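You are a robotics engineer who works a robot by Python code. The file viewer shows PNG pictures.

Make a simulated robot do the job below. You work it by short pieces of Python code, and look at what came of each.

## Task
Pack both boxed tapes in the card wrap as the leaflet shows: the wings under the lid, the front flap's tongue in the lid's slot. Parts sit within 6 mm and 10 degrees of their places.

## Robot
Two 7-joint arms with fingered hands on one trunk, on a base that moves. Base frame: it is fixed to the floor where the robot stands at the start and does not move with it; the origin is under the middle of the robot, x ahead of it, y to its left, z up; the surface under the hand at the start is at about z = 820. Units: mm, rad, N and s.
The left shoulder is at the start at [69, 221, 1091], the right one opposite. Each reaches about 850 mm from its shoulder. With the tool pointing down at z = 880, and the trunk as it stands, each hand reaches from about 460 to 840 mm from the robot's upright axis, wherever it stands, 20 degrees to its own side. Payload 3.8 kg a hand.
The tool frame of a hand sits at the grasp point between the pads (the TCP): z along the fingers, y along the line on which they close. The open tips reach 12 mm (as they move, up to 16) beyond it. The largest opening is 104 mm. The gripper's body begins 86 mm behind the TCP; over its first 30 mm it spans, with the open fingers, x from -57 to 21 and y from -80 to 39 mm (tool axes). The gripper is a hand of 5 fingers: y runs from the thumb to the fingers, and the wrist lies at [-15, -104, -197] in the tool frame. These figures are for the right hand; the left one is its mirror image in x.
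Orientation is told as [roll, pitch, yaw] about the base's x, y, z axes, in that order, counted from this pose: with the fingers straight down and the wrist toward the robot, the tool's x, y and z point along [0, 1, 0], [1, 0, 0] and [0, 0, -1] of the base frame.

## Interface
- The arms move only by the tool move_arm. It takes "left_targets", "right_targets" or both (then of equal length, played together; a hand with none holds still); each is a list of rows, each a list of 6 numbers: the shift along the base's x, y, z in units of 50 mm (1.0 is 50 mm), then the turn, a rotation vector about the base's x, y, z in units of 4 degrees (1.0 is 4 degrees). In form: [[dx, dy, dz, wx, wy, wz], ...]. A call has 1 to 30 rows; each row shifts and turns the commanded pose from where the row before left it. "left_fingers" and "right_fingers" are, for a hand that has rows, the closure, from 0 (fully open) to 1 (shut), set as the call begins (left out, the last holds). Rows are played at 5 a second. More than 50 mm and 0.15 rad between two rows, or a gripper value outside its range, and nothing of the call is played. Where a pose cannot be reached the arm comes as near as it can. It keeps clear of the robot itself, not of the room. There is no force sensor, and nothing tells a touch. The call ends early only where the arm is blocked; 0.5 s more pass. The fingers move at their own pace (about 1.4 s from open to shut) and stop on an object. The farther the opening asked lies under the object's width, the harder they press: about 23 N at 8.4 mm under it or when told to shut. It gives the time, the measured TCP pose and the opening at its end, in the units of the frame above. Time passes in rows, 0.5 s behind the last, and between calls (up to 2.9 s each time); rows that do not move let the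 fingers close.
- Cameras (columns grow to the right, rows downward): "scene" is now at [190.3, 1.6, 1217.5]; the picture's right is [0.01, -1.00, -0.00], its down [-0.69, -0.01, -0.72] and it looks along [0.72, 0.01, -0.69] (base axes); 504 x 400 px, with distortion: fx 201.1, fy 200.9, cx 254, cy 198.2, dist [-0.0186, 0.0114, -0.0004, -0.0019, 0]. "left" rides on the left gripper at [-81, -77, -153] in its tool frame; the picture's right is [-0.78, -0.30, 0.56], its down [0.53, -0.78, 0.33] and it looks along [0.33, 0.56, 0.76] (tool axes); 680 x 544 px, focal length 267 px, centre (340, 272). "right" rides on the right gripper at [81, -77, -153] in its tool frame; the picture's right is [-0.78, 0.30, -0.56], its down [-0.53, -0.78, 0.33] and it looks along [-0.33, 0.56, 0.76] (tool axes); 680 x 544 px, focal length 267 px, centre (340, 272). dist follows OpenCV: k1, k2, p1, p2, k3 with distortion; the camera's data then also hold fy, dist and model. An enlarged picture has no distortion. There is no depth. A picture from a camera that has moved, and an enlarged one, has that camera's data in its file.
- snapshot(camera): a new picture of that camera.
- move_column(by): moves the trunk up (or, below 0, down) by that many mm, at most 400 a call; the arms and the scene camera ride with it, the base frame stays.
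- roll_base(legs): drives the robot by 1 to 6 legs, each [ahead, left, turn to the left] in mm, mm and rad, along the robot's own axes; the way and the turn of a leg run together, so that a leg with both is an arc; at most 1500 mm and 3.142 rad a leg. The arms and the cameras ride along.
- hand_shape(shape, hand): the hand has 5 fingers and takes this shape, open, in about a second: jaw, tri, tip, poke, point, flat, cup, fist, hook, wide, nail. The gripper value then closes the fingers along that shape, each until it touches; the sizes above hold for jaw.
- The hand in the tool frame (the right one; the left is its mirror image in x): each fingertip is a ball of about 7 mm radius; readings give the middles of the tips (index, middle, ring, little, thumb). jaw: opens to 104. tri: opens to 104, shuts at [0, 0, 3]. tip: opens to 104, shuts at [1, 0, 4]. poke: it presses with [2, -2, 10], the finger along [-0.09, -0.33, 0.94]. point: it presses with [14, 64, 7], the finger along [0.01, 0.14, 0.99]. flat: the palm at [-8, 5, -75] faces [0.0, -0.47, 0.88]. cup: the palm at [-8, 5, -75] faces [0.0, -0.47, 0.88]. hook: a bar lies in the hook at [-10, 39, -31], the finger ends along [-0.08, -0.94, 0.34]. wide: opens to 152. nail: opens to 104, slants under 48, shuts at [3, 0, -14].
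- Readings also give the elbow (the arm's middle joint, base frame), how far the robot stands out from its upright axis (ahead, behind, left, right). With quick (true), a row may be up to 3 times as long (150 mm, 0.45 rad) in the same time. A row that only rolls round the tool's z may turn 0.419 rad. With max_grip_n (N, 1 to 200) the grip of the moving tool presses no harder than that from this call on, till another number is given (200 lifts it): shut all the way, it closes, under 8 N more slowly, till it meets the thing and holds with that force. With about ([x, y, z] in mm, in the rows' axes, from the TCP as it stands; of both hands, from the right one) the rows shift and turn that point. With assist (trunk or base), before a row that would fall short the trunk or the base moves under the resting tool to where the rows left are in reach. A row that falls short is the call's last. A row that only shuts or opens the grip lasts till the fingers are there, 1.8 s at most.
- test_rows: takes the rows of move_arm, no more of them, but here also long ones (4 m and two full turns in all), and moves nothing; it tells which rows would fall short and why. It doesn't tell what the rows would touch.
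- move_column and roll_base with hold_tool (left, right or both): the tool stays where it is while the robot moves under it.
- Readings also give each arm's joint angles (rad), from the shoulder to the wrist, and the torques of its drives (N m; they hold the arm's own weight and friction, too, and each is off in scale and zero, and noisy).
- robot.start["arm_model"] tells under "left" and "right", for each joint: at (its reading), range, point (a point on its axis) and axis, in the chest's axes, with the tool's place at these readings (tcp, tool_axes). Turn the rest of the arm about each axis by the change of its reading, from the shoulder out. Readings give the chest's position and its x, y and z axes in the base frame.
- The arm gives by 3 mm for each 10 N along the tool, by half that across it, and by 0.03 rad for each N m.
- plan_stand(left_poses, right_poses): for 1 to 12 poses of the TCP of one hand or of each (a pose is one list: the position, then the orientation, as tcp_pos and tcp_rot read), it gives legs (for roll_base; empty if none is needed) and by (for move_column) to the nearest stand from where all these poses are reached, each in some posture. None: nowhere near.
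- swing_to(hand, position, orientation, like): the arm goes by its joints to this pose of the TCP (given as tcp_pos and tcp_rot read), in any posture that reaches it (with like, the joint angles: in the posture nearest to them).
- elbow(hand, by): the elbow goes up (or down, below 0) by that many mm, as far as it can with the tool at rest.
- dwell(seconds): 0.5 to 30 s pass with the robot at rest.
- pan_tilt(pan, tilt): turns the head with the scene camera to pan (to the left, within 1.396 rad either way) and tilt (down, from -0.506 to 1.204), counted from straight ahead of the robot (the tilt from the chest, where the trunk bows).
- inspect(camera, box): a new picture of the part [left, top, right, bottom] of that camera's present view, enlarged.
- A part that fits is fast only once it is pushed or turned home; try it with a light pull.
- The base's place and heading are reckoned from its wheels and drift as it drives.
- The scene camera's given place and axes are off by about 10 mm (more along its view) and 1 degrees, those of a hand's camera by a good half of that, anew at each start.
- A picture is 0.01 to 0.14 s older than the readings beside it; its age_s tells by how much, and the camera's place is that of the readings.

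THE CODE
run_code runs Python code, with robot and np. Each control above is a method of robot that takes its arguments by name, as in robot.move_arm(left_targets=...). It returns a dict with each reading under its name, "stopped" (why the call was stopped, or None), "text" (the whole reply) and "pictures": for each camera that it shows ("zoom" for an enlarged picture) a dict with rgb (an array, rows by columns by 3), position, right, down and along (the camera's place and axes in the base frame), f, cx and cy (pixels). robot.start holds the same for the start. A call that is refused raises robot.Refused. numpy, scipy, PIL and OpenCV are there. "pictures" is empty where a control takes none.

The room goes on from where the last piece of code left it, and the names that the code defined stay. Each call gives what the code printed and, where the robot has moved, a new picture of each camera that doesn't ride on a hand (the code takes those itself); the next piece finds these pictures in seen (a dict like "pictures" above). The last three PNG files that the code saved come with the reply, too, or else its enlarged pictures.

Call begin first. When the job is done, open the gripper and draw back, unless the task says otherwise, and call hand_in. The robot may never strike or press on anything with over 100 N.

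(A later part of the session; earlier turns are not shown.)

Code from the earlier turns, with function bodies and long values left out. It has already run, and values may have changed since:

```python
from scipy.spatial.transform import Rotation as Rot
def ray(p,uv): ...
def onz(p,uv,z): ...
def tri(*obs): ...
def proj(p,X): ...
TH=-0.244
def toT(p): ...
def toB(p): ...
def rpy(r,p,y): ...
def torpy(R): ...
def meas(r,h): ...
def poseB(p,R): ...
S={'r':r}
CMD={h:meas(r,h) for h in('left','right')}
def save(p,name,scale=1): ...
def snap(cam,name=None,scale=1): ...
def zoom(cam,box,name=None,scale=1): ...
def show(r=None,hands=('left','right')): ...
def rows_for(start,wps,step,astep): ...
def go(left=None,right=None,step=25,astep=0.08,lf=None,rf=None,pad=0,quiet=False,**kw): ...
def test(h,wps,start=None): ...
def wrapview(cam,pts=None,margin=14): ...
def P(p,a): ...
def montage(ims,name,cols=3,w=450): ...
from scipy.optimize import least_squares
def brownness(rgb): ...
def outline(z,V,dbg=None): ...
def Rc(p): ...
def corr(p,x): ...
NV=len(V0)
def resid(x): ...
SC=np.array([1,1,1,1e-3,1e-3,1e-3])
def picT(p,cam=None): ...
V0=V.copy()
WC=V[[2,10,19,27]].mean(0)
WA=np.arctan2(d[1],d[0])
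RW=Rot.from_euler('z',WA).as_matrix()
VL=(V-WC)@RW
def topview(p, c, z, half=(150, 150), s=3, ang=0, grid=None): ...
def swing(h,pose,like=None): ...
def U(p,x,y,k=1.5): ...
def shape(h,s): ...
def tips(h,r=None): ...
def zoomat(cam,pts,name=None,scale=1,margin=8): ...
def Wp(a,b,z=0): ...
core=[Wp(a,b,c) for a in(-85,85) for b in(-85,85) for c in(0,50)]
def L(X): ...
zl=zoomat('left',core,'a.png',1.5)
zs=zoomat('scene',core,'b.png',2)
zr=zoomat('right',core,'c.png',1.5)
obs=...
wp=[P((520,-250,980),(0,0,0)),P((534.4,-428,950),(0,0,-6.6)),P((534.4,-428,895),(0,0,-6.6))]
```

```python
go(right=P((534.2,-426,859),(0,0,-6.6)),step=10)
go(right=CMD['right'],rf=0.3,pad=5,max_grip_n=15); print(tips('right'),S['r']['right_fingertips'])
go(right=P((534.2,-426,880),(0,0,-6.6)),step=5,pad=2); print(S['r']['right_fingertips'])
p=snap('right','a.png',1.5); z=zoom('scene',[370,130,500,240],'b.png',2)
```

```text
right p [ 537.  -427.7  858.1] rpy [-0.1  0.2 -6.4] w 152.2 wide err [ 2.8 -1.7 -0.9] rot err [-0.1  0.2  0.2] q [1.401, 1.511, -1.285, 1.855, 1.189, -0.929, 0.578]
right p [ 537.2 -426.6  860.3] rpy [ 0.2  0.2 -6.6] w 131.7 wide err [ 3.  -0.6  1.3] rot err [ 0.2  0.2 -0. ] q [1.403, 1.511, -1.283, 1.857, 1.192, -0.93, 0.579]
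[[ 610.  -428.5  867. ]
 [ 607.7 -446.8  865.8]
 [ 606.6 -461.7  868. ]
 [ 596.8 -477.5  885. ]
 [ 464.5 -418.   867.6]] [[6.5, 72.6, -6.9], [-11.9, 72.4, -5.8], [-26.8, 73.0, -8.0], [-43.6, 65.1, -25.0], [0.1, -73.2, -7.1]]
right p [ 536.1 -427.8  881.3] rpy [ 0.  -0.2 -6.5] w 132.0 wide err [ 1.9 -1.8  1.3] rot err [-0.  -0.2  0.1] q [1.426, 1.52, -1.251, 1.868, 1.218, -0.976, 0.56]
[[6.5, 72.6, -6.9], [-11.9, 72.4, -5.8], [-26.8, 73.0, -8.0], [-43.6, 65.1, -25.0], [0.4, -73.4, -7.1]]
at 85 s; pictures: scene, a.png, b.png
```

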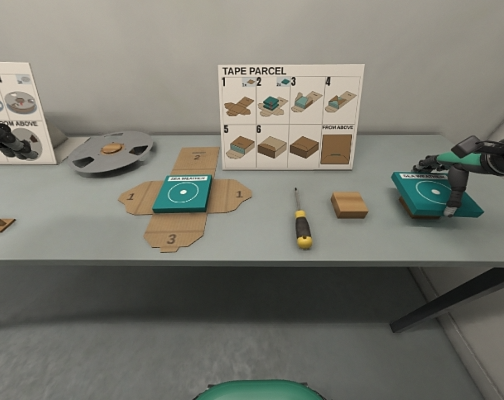

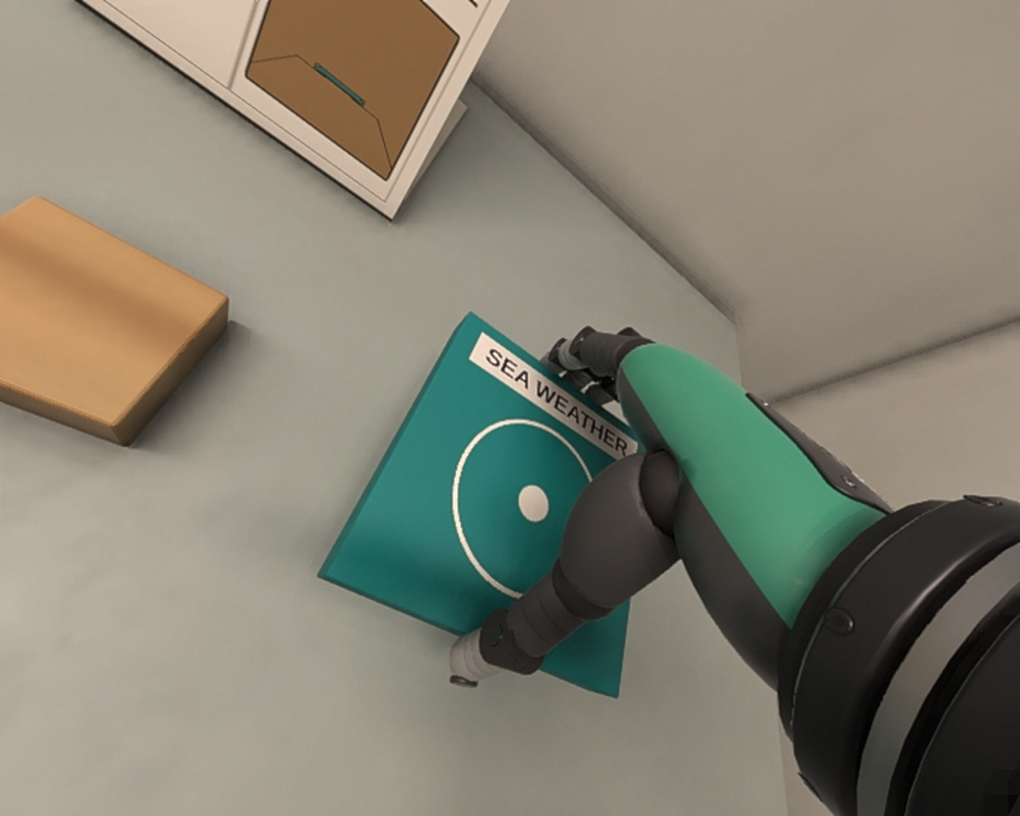

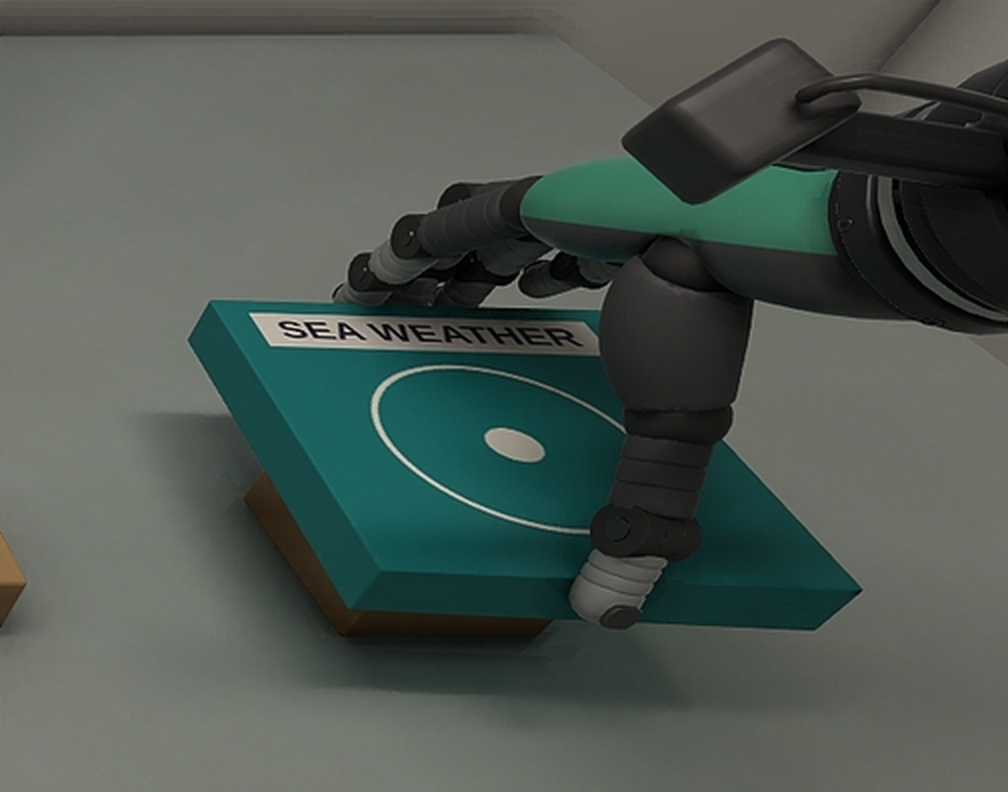

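```python
wp=[P((534.2,-426,930),(0,0,-6.6)),P((560,120,930),(0,0,0.6)),P((600,202,900),(0,0,0.6)),P((600,202,862),(0,0,0.6))]
go(right=wp[:3],step=20); go(right=wp[3],step=8,pad=1)
zl=zoomat('left',core,'a.png',1.5); zs=zoomat('scene',core,'b.png',2); zr=zoomat('right',core,'c.png',1.5)
```

```text
right p [601.1 199.5 901. ] rpy [-0.1  0.1  0.3] w 131.1 wide err [ 1.1 -2.5  1. ] rot err [-0.1  0.1 -0.3] q [1.747, -0.312, -1.508, 0.848, 0.906, -1.353, 1.206]
right p [603.2 199.2 861.7] rpy [ 0.  -0.2  0.4] w 131.6 wide err [ 3.2 -2.8 -0.3] rot err [ 0.  -0.2 -0.2] q [1.677, -0.321, -1.543, 0.826, 0.857, -1.299, 1.23]
at 94 s; pictures: scene, a.png, b.png, c.png
```

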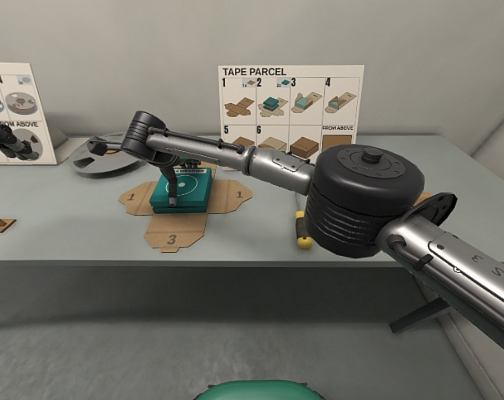

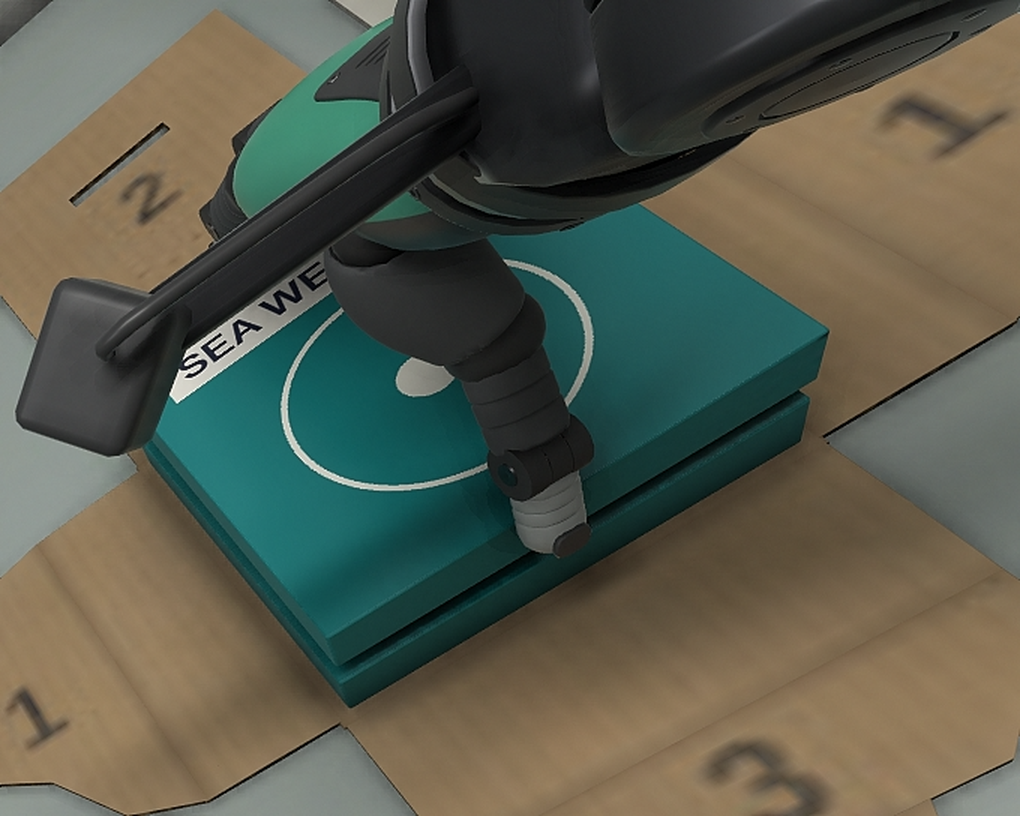

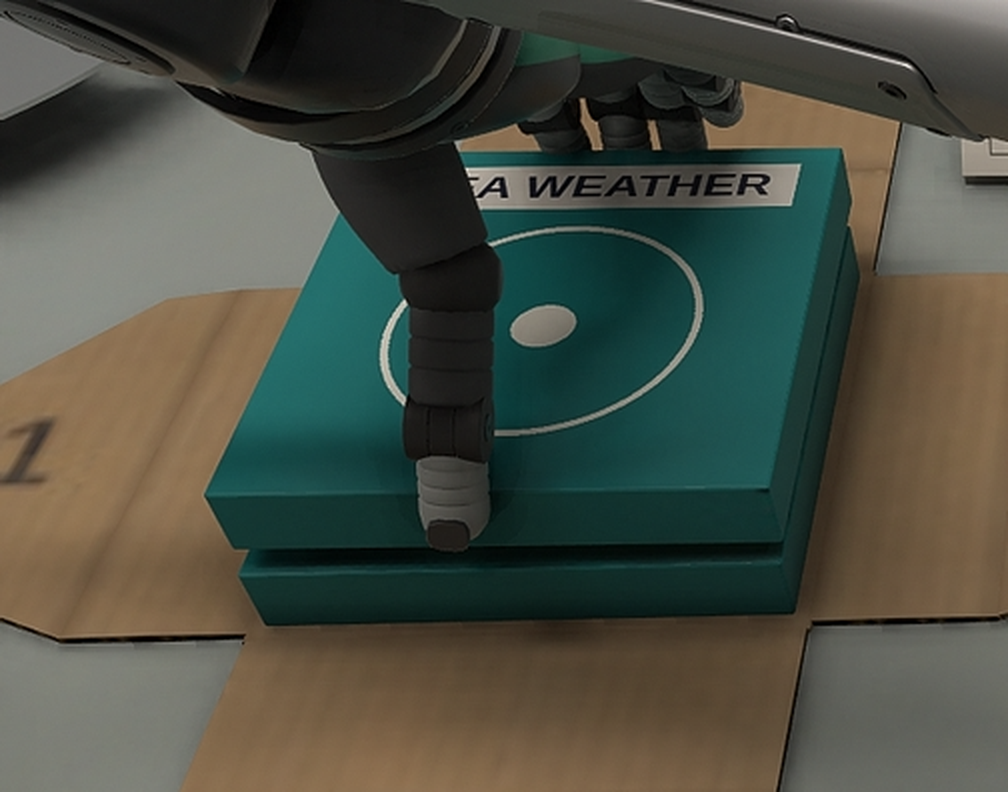

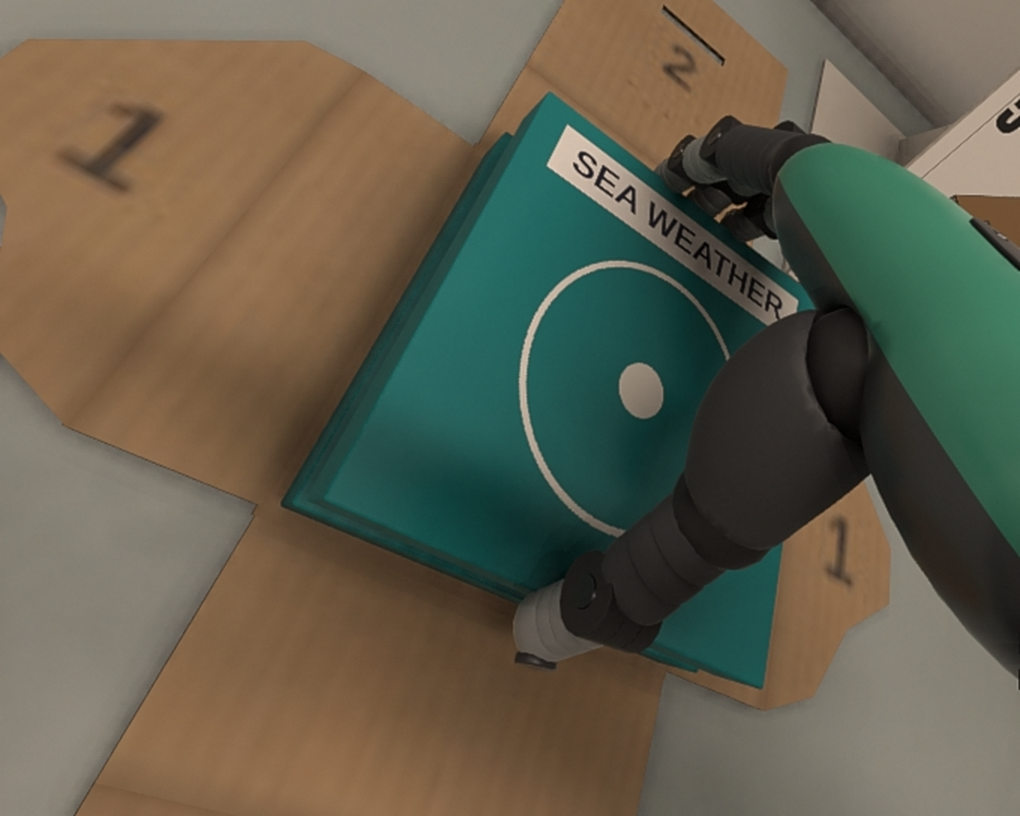

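```python
obs={'1NL':[U(zl,338,684),U(zs,239,576,2)],'1NR':[U(zl,809,400),U(zs,780,562,2)],
'NL':[U(zl,327,638),U(zs,205,495,2)],
'NR':[U(zl,829,332),U(zs,769,488,2)],
'NLb':[U(zl,340,665),U(zs,234,548,2)],
'NRb':[U(zl,817,377),U(zs,782,541,2)]}
for k,o in obs.items():
    X,e=tri(*o);print(k,L(X),e)
```

```text
1NL [-65.5  67.4  18. ] [0.3 0.3]
1NR [-66.4 -66.6  18.9] [0.5 0.5]
NL [-65.   65.4  46. ] [0.5 0.5]
NR [-65.7 -68.5  44.1] [0.6 0.6]
NLb [-65.5  64.9  28.1] [0.4 0.4]
NRb [-65.5 -68.3  25.8] [0.3 0.3]
at 94 s; pictures: none, as the robot has not moved
```

```python
go(right=P((599.2,203.8,857),(-1.2,0,0.6)),step=3)
go(right=P((599.2,203.8,853.2),(-1.2,0,0.6)),step=2,pad=1)
go(right=CMD['right'],rf=0.0,pad=5)
go(right=P((599.2,203.8,915),(0,0,0.6)),step=10)
go(right=[P((560,120,960),(0,0,0)),P((520,0,1000),(0,0,10))],step=25)
zl=zoomat('left',core,'a.png',1.5); zs=zoomat('scene',core,'b.png',2); zr=zoomat('right',core,'c.png',1.5)
```

```text
right p [602.2 203.9 857. ] rpy [-1.1 -0.1  0.6] w 131.6 wide err [3.  0.1 0. ] rot err [ 0.1 -0.1  0. ] q [1.672, -0.351, -1.55, 0.784, 0.855, -1.295, 1.208]
right p [601.5 201.5 855.5] rpy [-1.   0.1  0.6] w 131.5 wide err [ 2.3 -2.3  2.3] rot err [0.2 0.1 0. ] q [1.667, -0.353, -1.55, 0.778, 0.855, -1.292, 1.206]
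right p [602.3 201.8 853.7] rpy [-1.1 -0.2  0.6] w 151.8 wide err [ 3.1 -2.   0.5] rot err [ 0.1 -0.2  0. ] q [1.665, -0.353, -1.553, 0.78, 0.85, -1.292, 1.211]
right p [601.1 202.2 917.2] rpy [-0.2 -0.1  0.7] w 151.8 wide err [ 1.9 -1.6  2.2] rot err [-0.2 -0.1  0.1] q [1.78, -0.326, -1.494, 0.829, 0.929, -1.363, 1.183]
right p [ 522.4   -2.5 1000.4] rpy [-0.1 -0.2 10. ] w 151.8 wide err [ 2.4 -2.5  0.4] rot err [-0.1 -0.2 -0. ] q [1.878, 0.525, -1.372, 1.887, 1.131, -1.529, 1.159]
at 103 s; pictures: scene, a.png, b.png, c.png
```

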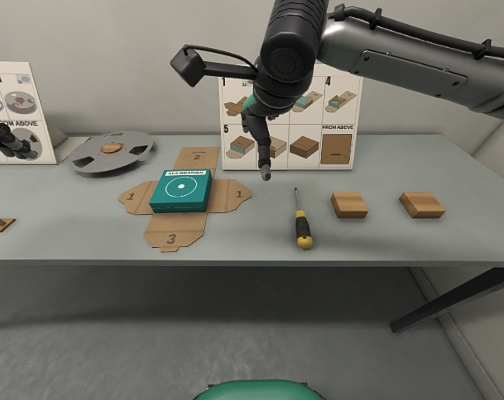

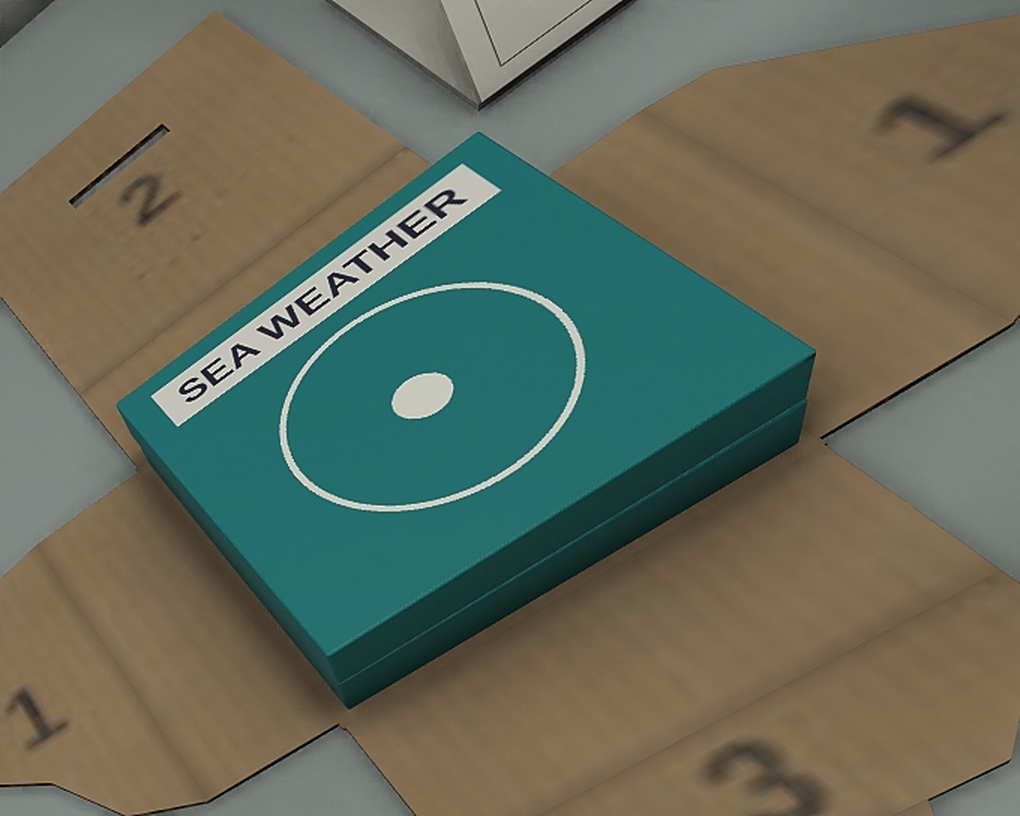

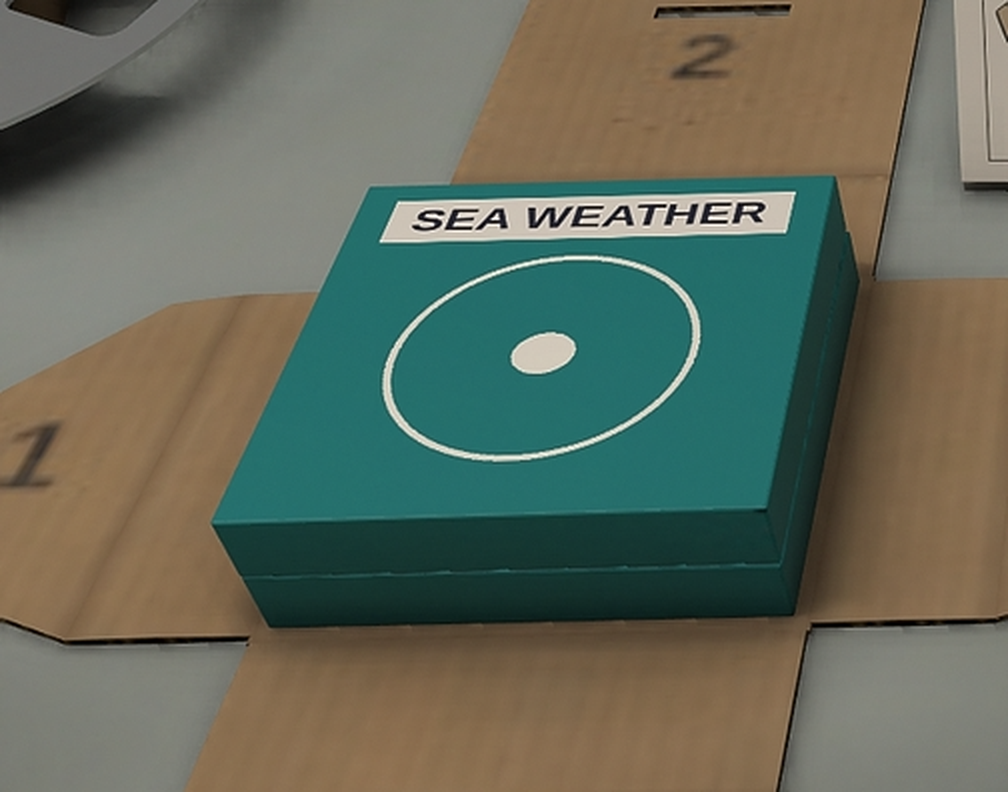

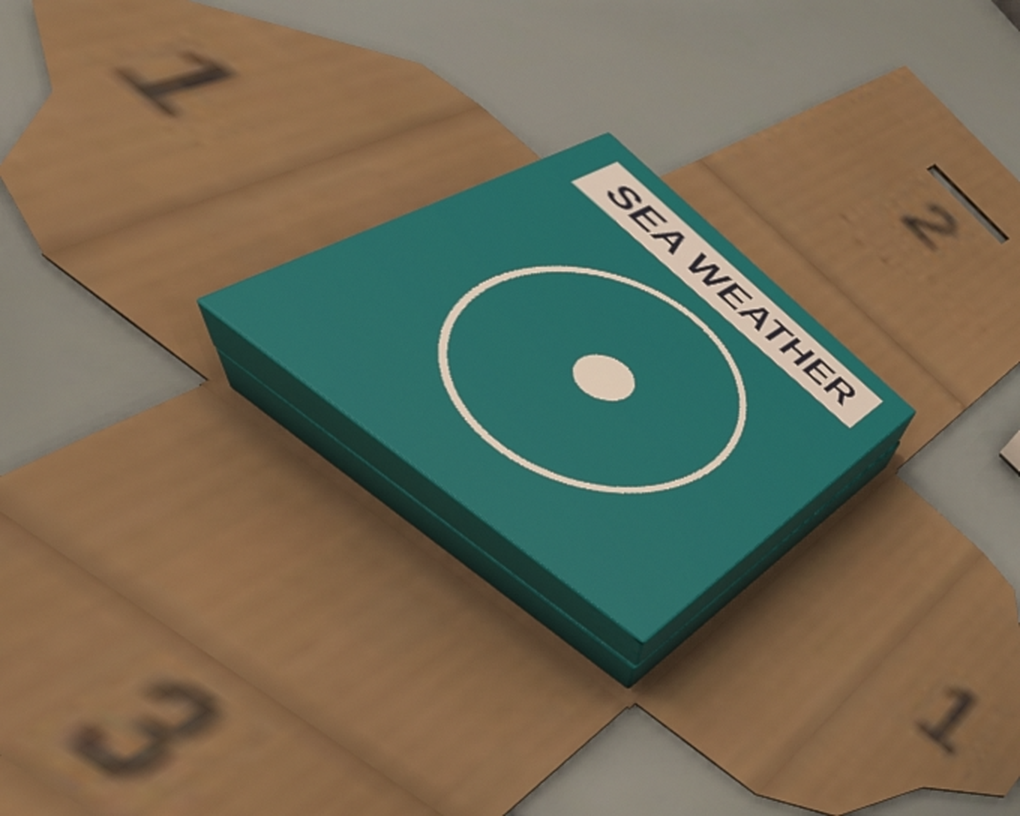

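```python
go(right=P((480,0,1000),(0,0,90)),step=30,astep=0.12)
shape('right','nail')
ims=[];ims2=[]
for c in (0.4,0.55,0.7,0.85,1.0):
    go(right=CMD['right'],rf=c,pad=4,quiet=True,max_grip_n=5); print(c,S['r']['right_gripper_width'],S['r']['right_fingertips'])
    t=meas(S['r'],'right')[0]
    pts=[t+np.array([a,b,c_]) for a in(0,) for b in(-50,50) for c_ in(-15,50)]
    ims.append(zoomat('scene',pts,margin=2)); ims2.append(zoomat('right',pts,margin=2))
montage(ims,'a.png',w=500);montage(ims2,'b.png',w=500)
```

```text
right p [ 483.9   -3.2 1002.2] rpy [ 0.1 -0.2 90.4] w 151.8 wide err [ 3.9 -3.2  2.2] rot err [0.2 0.1 0.4] q [1.677, 0.588, -1.15, 1.689, 1.834, -1.367, -0.476]
right nail 98.2 [[0.1, 59.2, 2.4], [-9.2, -2.8, -46.3], [-24.5, -6.2, -53.2], [-36.7, -7.9, -56.3], [0.3, -59.5, 1.8]]
0.4 62.7 [[0.2, 37.9, -3.4], [-8.7, -4.4, -46.6], [-25.0, -7.0, -55.3], [-36.8, -8.4, -62.5], [0.2, -38.7, -2.8]]
0.55 46.5 [[0.5, 30.3, -14.3], [-8.7, -4.4, -46.6], [-25.0, -6.9, -56.1], [-35.5, -8.0, -62.3], [0.8, -31.7, -13.7]]
0.7 31.0 [[1.7, 22.7, -12.8], [-8.7, -4.4, -46.6], [-25.3, -6.8, -55.1], [-35.5, -8.0, -62.3], [2.0, -22.9, -14.8]]
0.85 15.7 [[2.4, 15.4, -14.4], [-8.7, -4.4, -46.6], [-25.3, -6.8, -55.1], [-35.5, -8.0, -62.3], [2.3, -15.4, -14.8]]
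1.0 0.0 [[4.2, 3.3, -13.9], [-7.9, -4.1, -54.2], [-25.0, -7.4, -62.2], [-35.8, -7.0, -67.5], [2.8, -7.7, -15.4]]
at 116 s; pictures: scene, a.png, b.png
```

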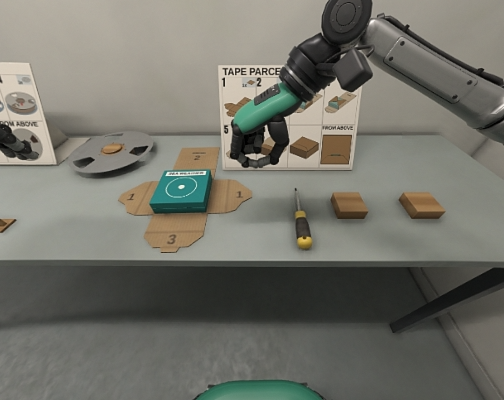

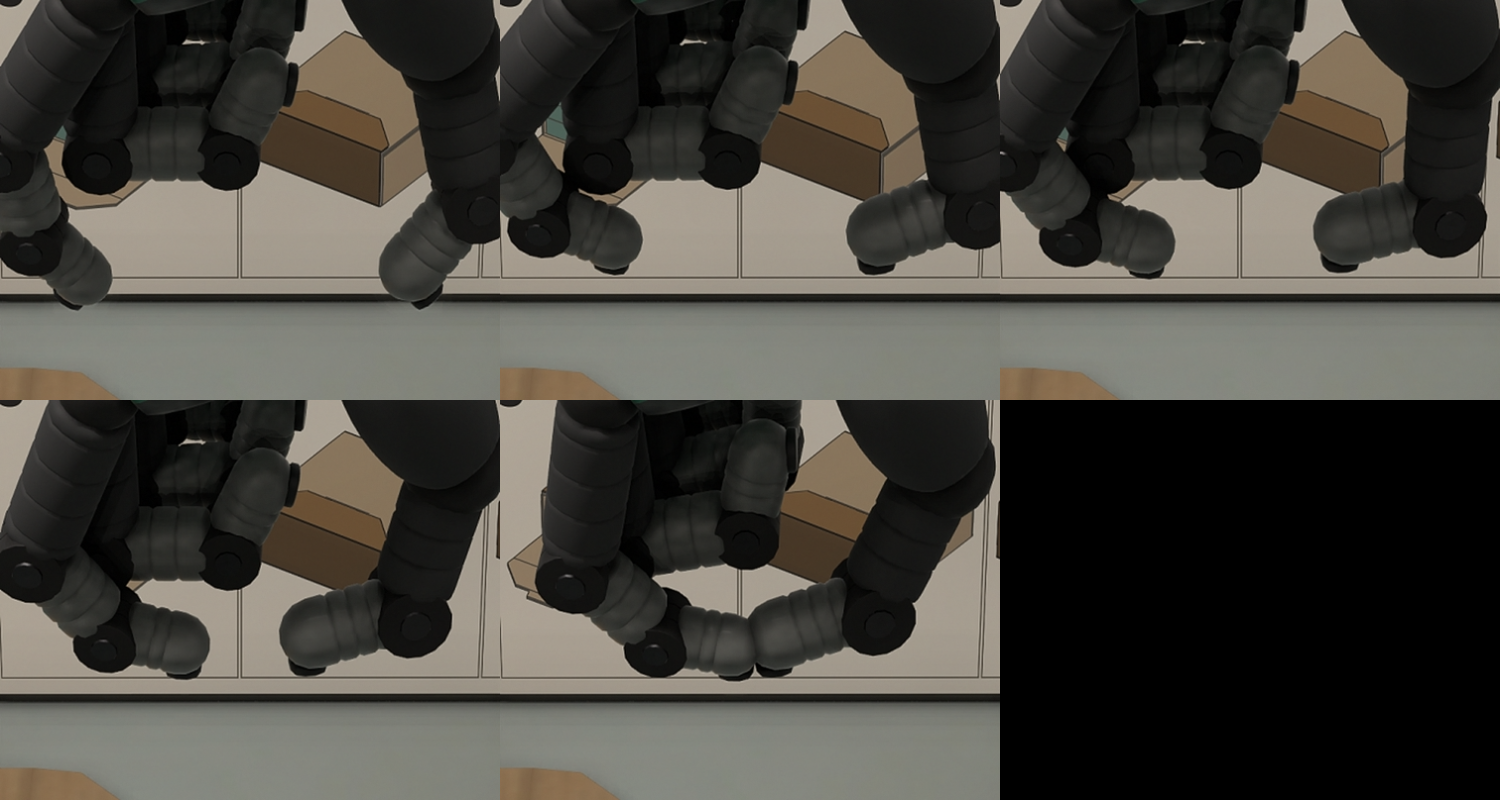

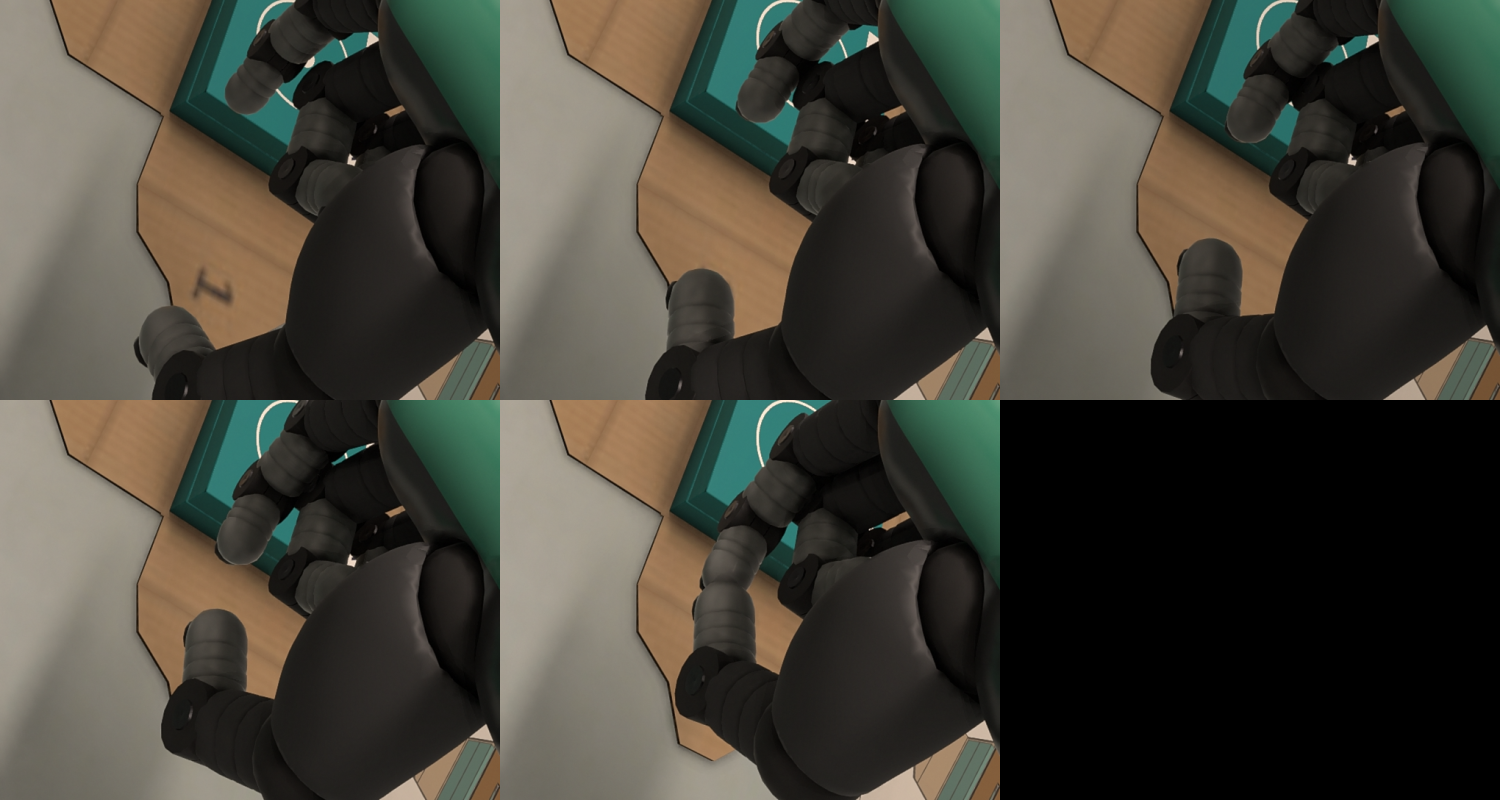

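```python
def sync(*hs):
    for h in hs or ('left','right'): CMD[h]=meas(S['r'],h)
def base(legs,**kw):
    r=robot.roll_base(legs=legs,**kw); S['r']=r; sync(); 
    x,y,t=r['robot x, y, heading']; print('base',toT([x,y,0])[:2],round(np.degrees(t-TH),2),r['stopped'],r['stands out']); return r
go(right=P((470,-200,1000),(0,0,45)),step=30,astep=0.12,rf=0.55)
base([[40,197,0.01]])
go(left=P((520,400,1000),(0,0,-30)),right=P((520,0,1000),(0,0,30)),step=30,astep=0.12)
def locate(cams_=('left','right','scene'),edges=None,dbg=False):
    zs_=[wrapview(c,V0) for c in cams_]; ims=[]
    for z in zs_:
        z['lines'],im=outline(z,V0); ims.append(im)
    def f(x):
        R=Rot.from_euler('z',x[3]/1000).as_matrix(); V=VL@R.T+x[:3]; out=[]; E=x[4:].reshape(-1,6)
        for z,e in zip(zs_,E):
            uv=proj(corr(z,e*SC),V)
            for i,l in enumerate(z['lines']):
                if l is None or (edges is not None and i not in edges): continue
                A,B=uv[i],uv[(i+1)%NV]; d=(B-A)/np.linalg.norm(B-A); n=np.array([d[1],-d[0]])
                out+=[(l[0]-A)@n/0.4,(l[1]-A)@n/0.4]
        S['nres']=len(out)
        return np.r_[out,(E/np.array([.9,.9,.9,2,2,2])).ravel()]
    s=least_squares(f,np.r_[WC,WA*1000,np.zeros(6*len(zs_))],loss='soft_l1')
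    print('wrap',s.x[:3],round(np.degrees(s.x[3]/1000),2),'rms',round(np.median(np.abs(s.fun[:S['nres']])),2),S['nres'],s.x[4:])
    if dbg: montage(ims,'a.png',w=560)
    return s.x[:3],s.x[3]/1000
def setwrap(c,a):
    global WC,WA,RW,V0
    WC=np.array(c,float);WA=a;RW=Rot.from_euler('z',WA).as_matrix();V0=VL@RW.T+WC
c_,a_=locate(dbg=True)
```

```text
right p [ 470.7 -201.7 1002.4] rpy [ 0.1 -0.1 45.1] w 47.6 nail err [ 0.7 -1.7  2.4] rot err [ 0.1 -0.   0.1] q [1.597, 1.278, -1.049, 2.1, 1.681, -1.253, 0.042]
base [ 42.6 200.4] 0.46 None [532.0, 352.0, 579.0, 564.0]
left p [ 521.6  397.8 1000.9] rpy [  0.    0.2 -29.9] w 103.7 jaw err [ 1.6 -2.2  0.9] rot err [0.1 0.1 0.1] q [1.328, 1.164, -0.737, 2.155, 1.412, -1.417, 0.374]
right p [518.5  -2.3 998.5] rpy [ 0.   0.2 29.7] w 47.6 nail err [-1.5 -2.3 -1.5] rot err [-0.1  0.1 -0.3] q [1.611, 1.285, -1.061, 2.175, 1.497, -1.286, 0.387]
wrap [602.  200.8 823.4] 0.51 rms 0.2 156 [-1.2 -0.   0.2  0.   1.1 -1.1  0.1  0.2  0.   0.2 -0.4  1.3  0.2  0.8 -0.3  1.1 -0.  -0.7]
at 122 s; pictures: scene, a.png
```

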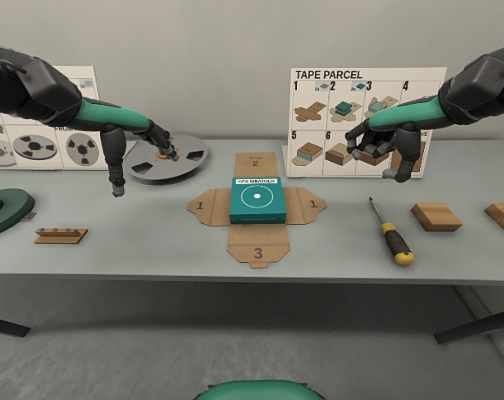

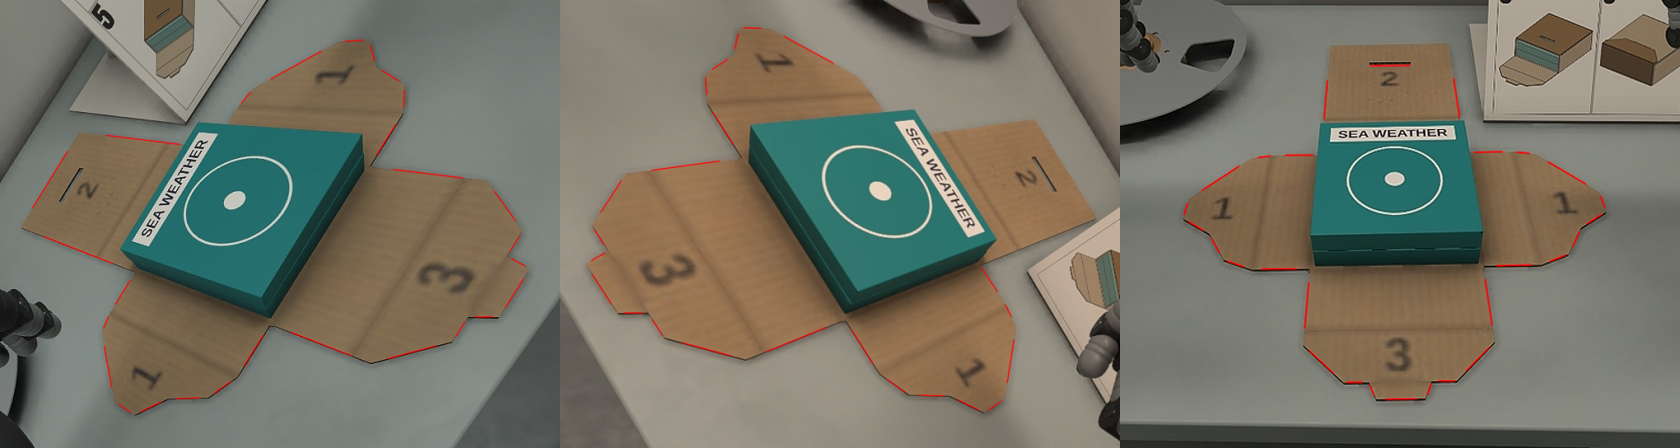

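```python
setwrap(c_,a_)
def Rx(d): return Rot.from_euler('x',d,degrees=True).as_matrix()
def Ry(d): return Rot.from_euler('y',d,degrees=True).as_matrix()
def Rz(d): return Rot.from_euler('z',d,degrees=True).as_matrix()
def at(pt,target,R): return (np.array(target,float)-R@np.array(pt,float),R)
TH_R=np.array([0.8,-31.2,-14.0])
Rr=RW@Rx(4)@rpy(0,0,90)
wp=[at(TH_R,Wp(0,-201,80),Rr),at(TH_R,Wp(0,-201,16),Rr)]
print(test('right',wp))
go(right=wp[0],step=25,astep=0.12); sync('right'); go(right=wp[1],step=10,pad=1)
print(L(tips('right')))
tipbox=[Wp(a,b,c) for a in(-20,20) for b in(-230,-150) for c in(-5,25)]
zs=zoomat('scene',tipbox,'a.png',2,margin=2); zr=zoomat('right',tipbox,'b.png',1.5,margin=2); zl=zoomat('left',tipbox,'c.png',1.5,margin=2)
```

```text
every row is in reach
right fingertips at the last pose, as now bent (base frame): [[695.0, 290.0, 842.0], [696.0, 251.0, 873.0], [711.0, 244.0, 882.0], [721.0, 240.0, 888.0], [680.0, 230.0, 839.0]]
right p [604.2  32.2 890.8] rpy [-0.1 -4.2 90.7] w 47.6 nail err [-0.1  0.3 -0.8] rot err [ 0.2 -0.1  0.2] q [1.421, 0.833, -1.093, 1.408, 1.934, -1.389, -1.086]
right p [604.6  31.1 827.2] rpy [ 0.1 -4.1 90.5] w 47.6 nail err [ 0.2 -0.8 -0.4] rot err [ 0.1  0.1 -0. ] q [1.333, 0.82, -1.138, 1.368, 1.915, -1.293, -1.178]
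[[  -0.2 -139.9   20.2]
 [  10.4 -176.7   50.4]
 [  25.8 -180.9   59.6]
 [  37.6 -182.1   65.1]
 [  -0.4 -202.2   16.5]]
at 127 s; pictures: scene, a.png, b.png, c.png
```

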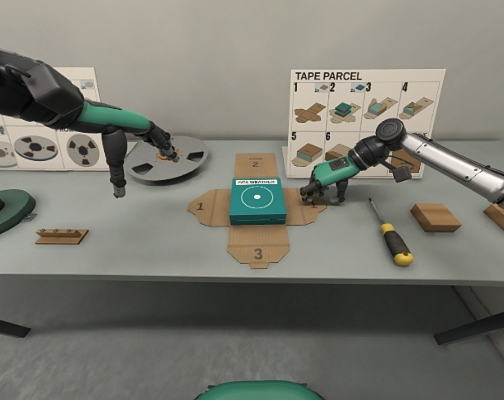

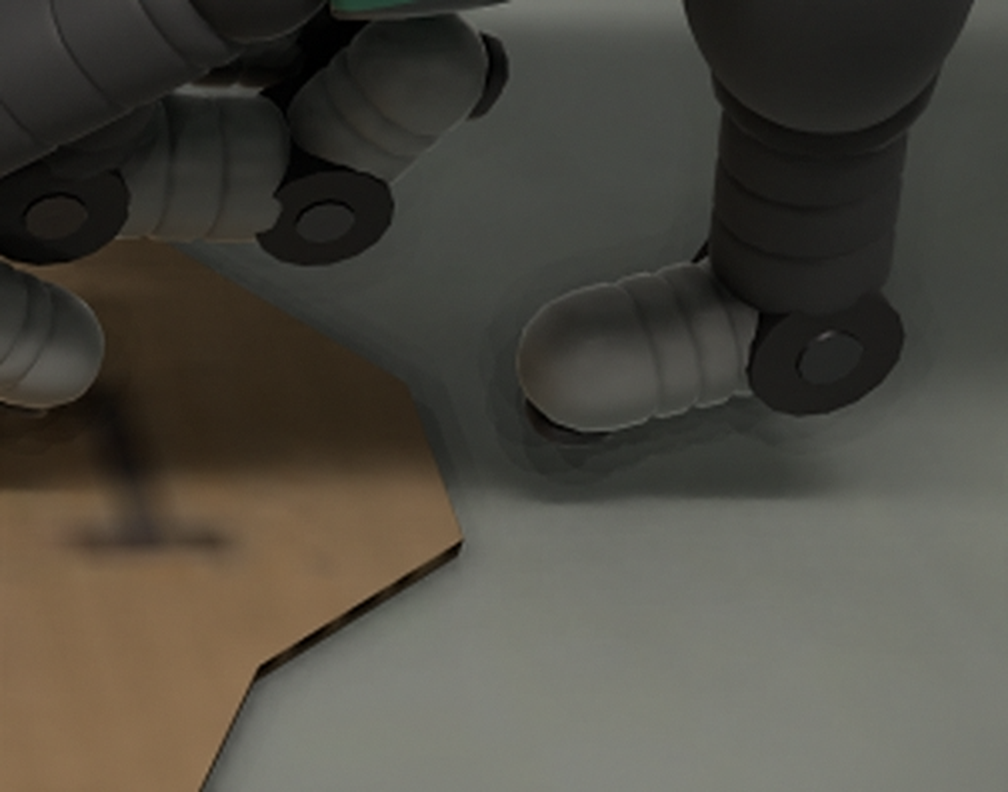

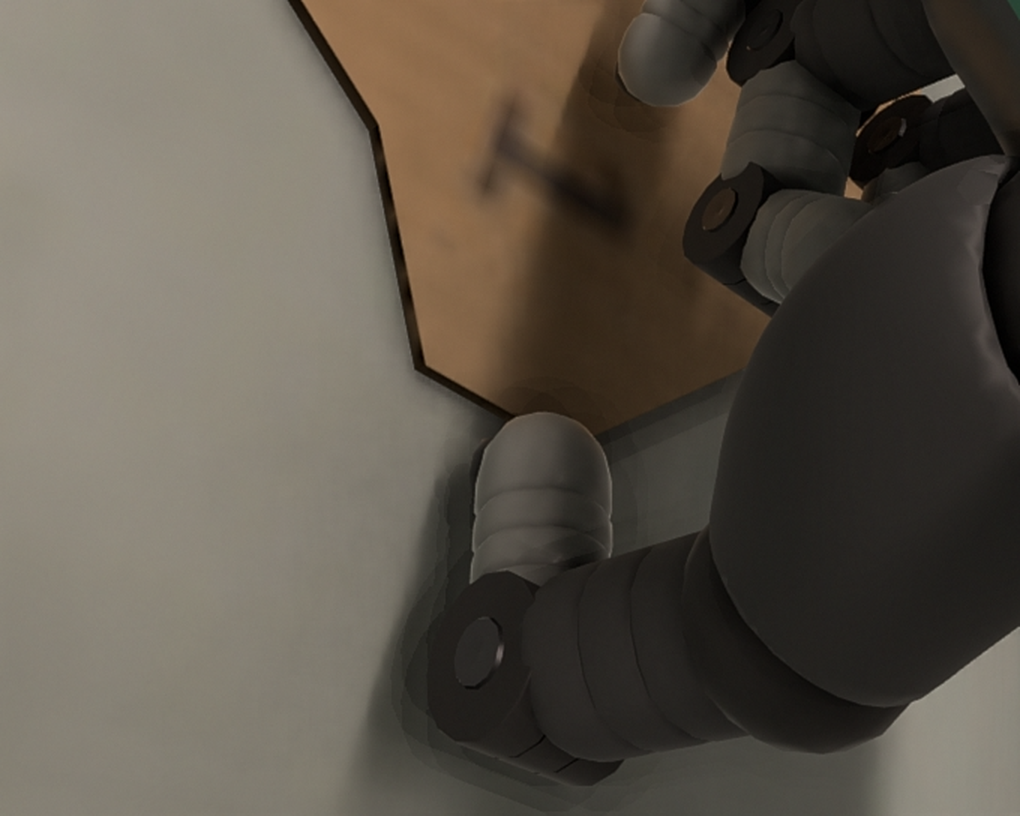

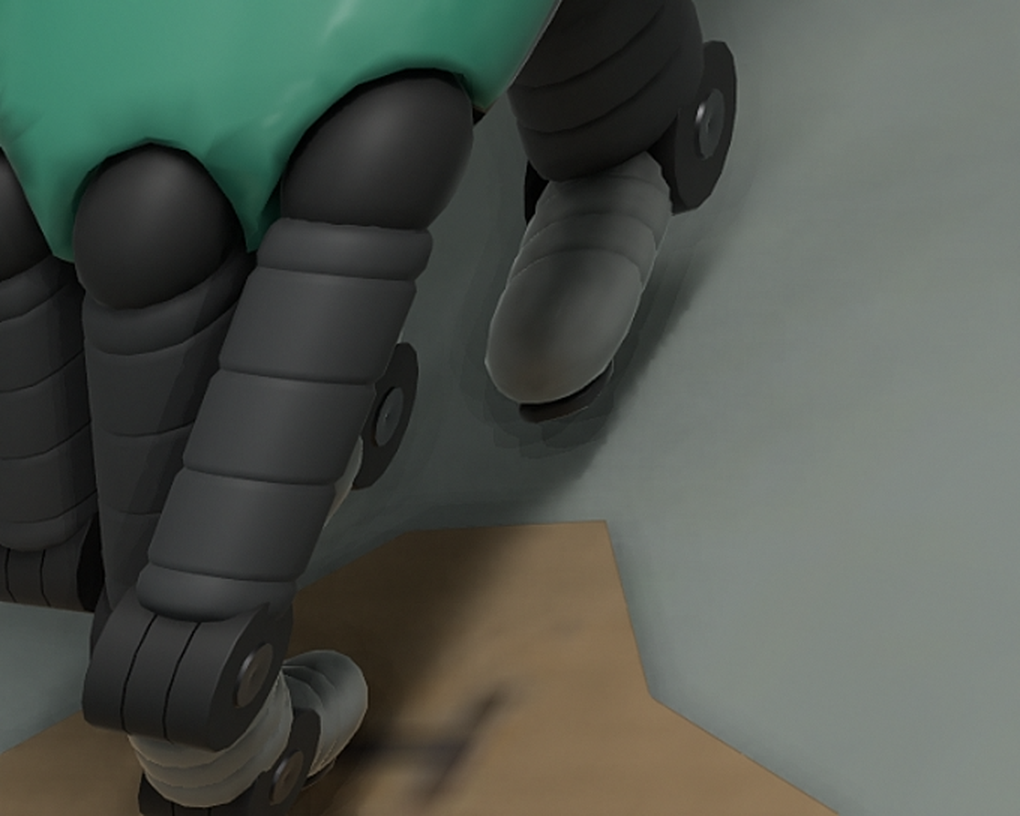

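```python
ims=[]
for zz in (11,9,7,5,3):
    go(right=at(TH_R,Wp(0,-201,zz),Rr),step=3,pad=1,quiet=True)
    r=S['r'];print(zz,L(tips('right'))[[0,4]].ravel(),meas(r,'right')[0]-CMD['right'][0],r['right_fingertips'][4],r['right_joint torques'])
    ims.append(zoomat('left',tipbox,margin=2))
montage(ims,'a.png',w=560)
zs=zoomat('scene',tipbox,'b.png',2,margin=2)
```

```text
11 [   0.2 -140.2   15.    -0.  -202.5   11.3] [ 0.6 -1.1 -0.6] [1.4, -31.5, -15.0] [16.06, 1.64, 7.43, 3.55, 0.87, 0.52, -0.27]
9 [  -0.2 -141.4   12.5   -0.3 -203.7    8.8] [ 0.3 -2.3 -1.1] [1.4, -31.5, -15.0] [14.98, 2.02, 7.86, 3.35, 0.84, 0.52, -0.22]
7 [  -0.6 -138.4   10.5   -0.9 -200.7    6.8] [-0.2  0.6 -1.1] [1.4, -31.5, -15.0] [15.53, 1.23, 7.4, 3.69, 0.9, 0.51, -0.23]
5 [  -0.5 -140.6    9.4   -0.6 -202.9    5.7] [-0.  -1.5 -0.2] [1.4, -31.5, -15.0] [15.58, 1.79, 7.39, 3.91, 0.87, 0.59, -0.21]
3 [  -0.7 -140.     9.1   -0.9 -202.3    5.5] [-0.2 -0.9  1.6] [1.4, -31.5, -15.0] [14.84, 1.72, 6.45, 3.34, 0.75, 0.4, -0.13]
at 130 s; pictures: scene, a.png, b.png
```

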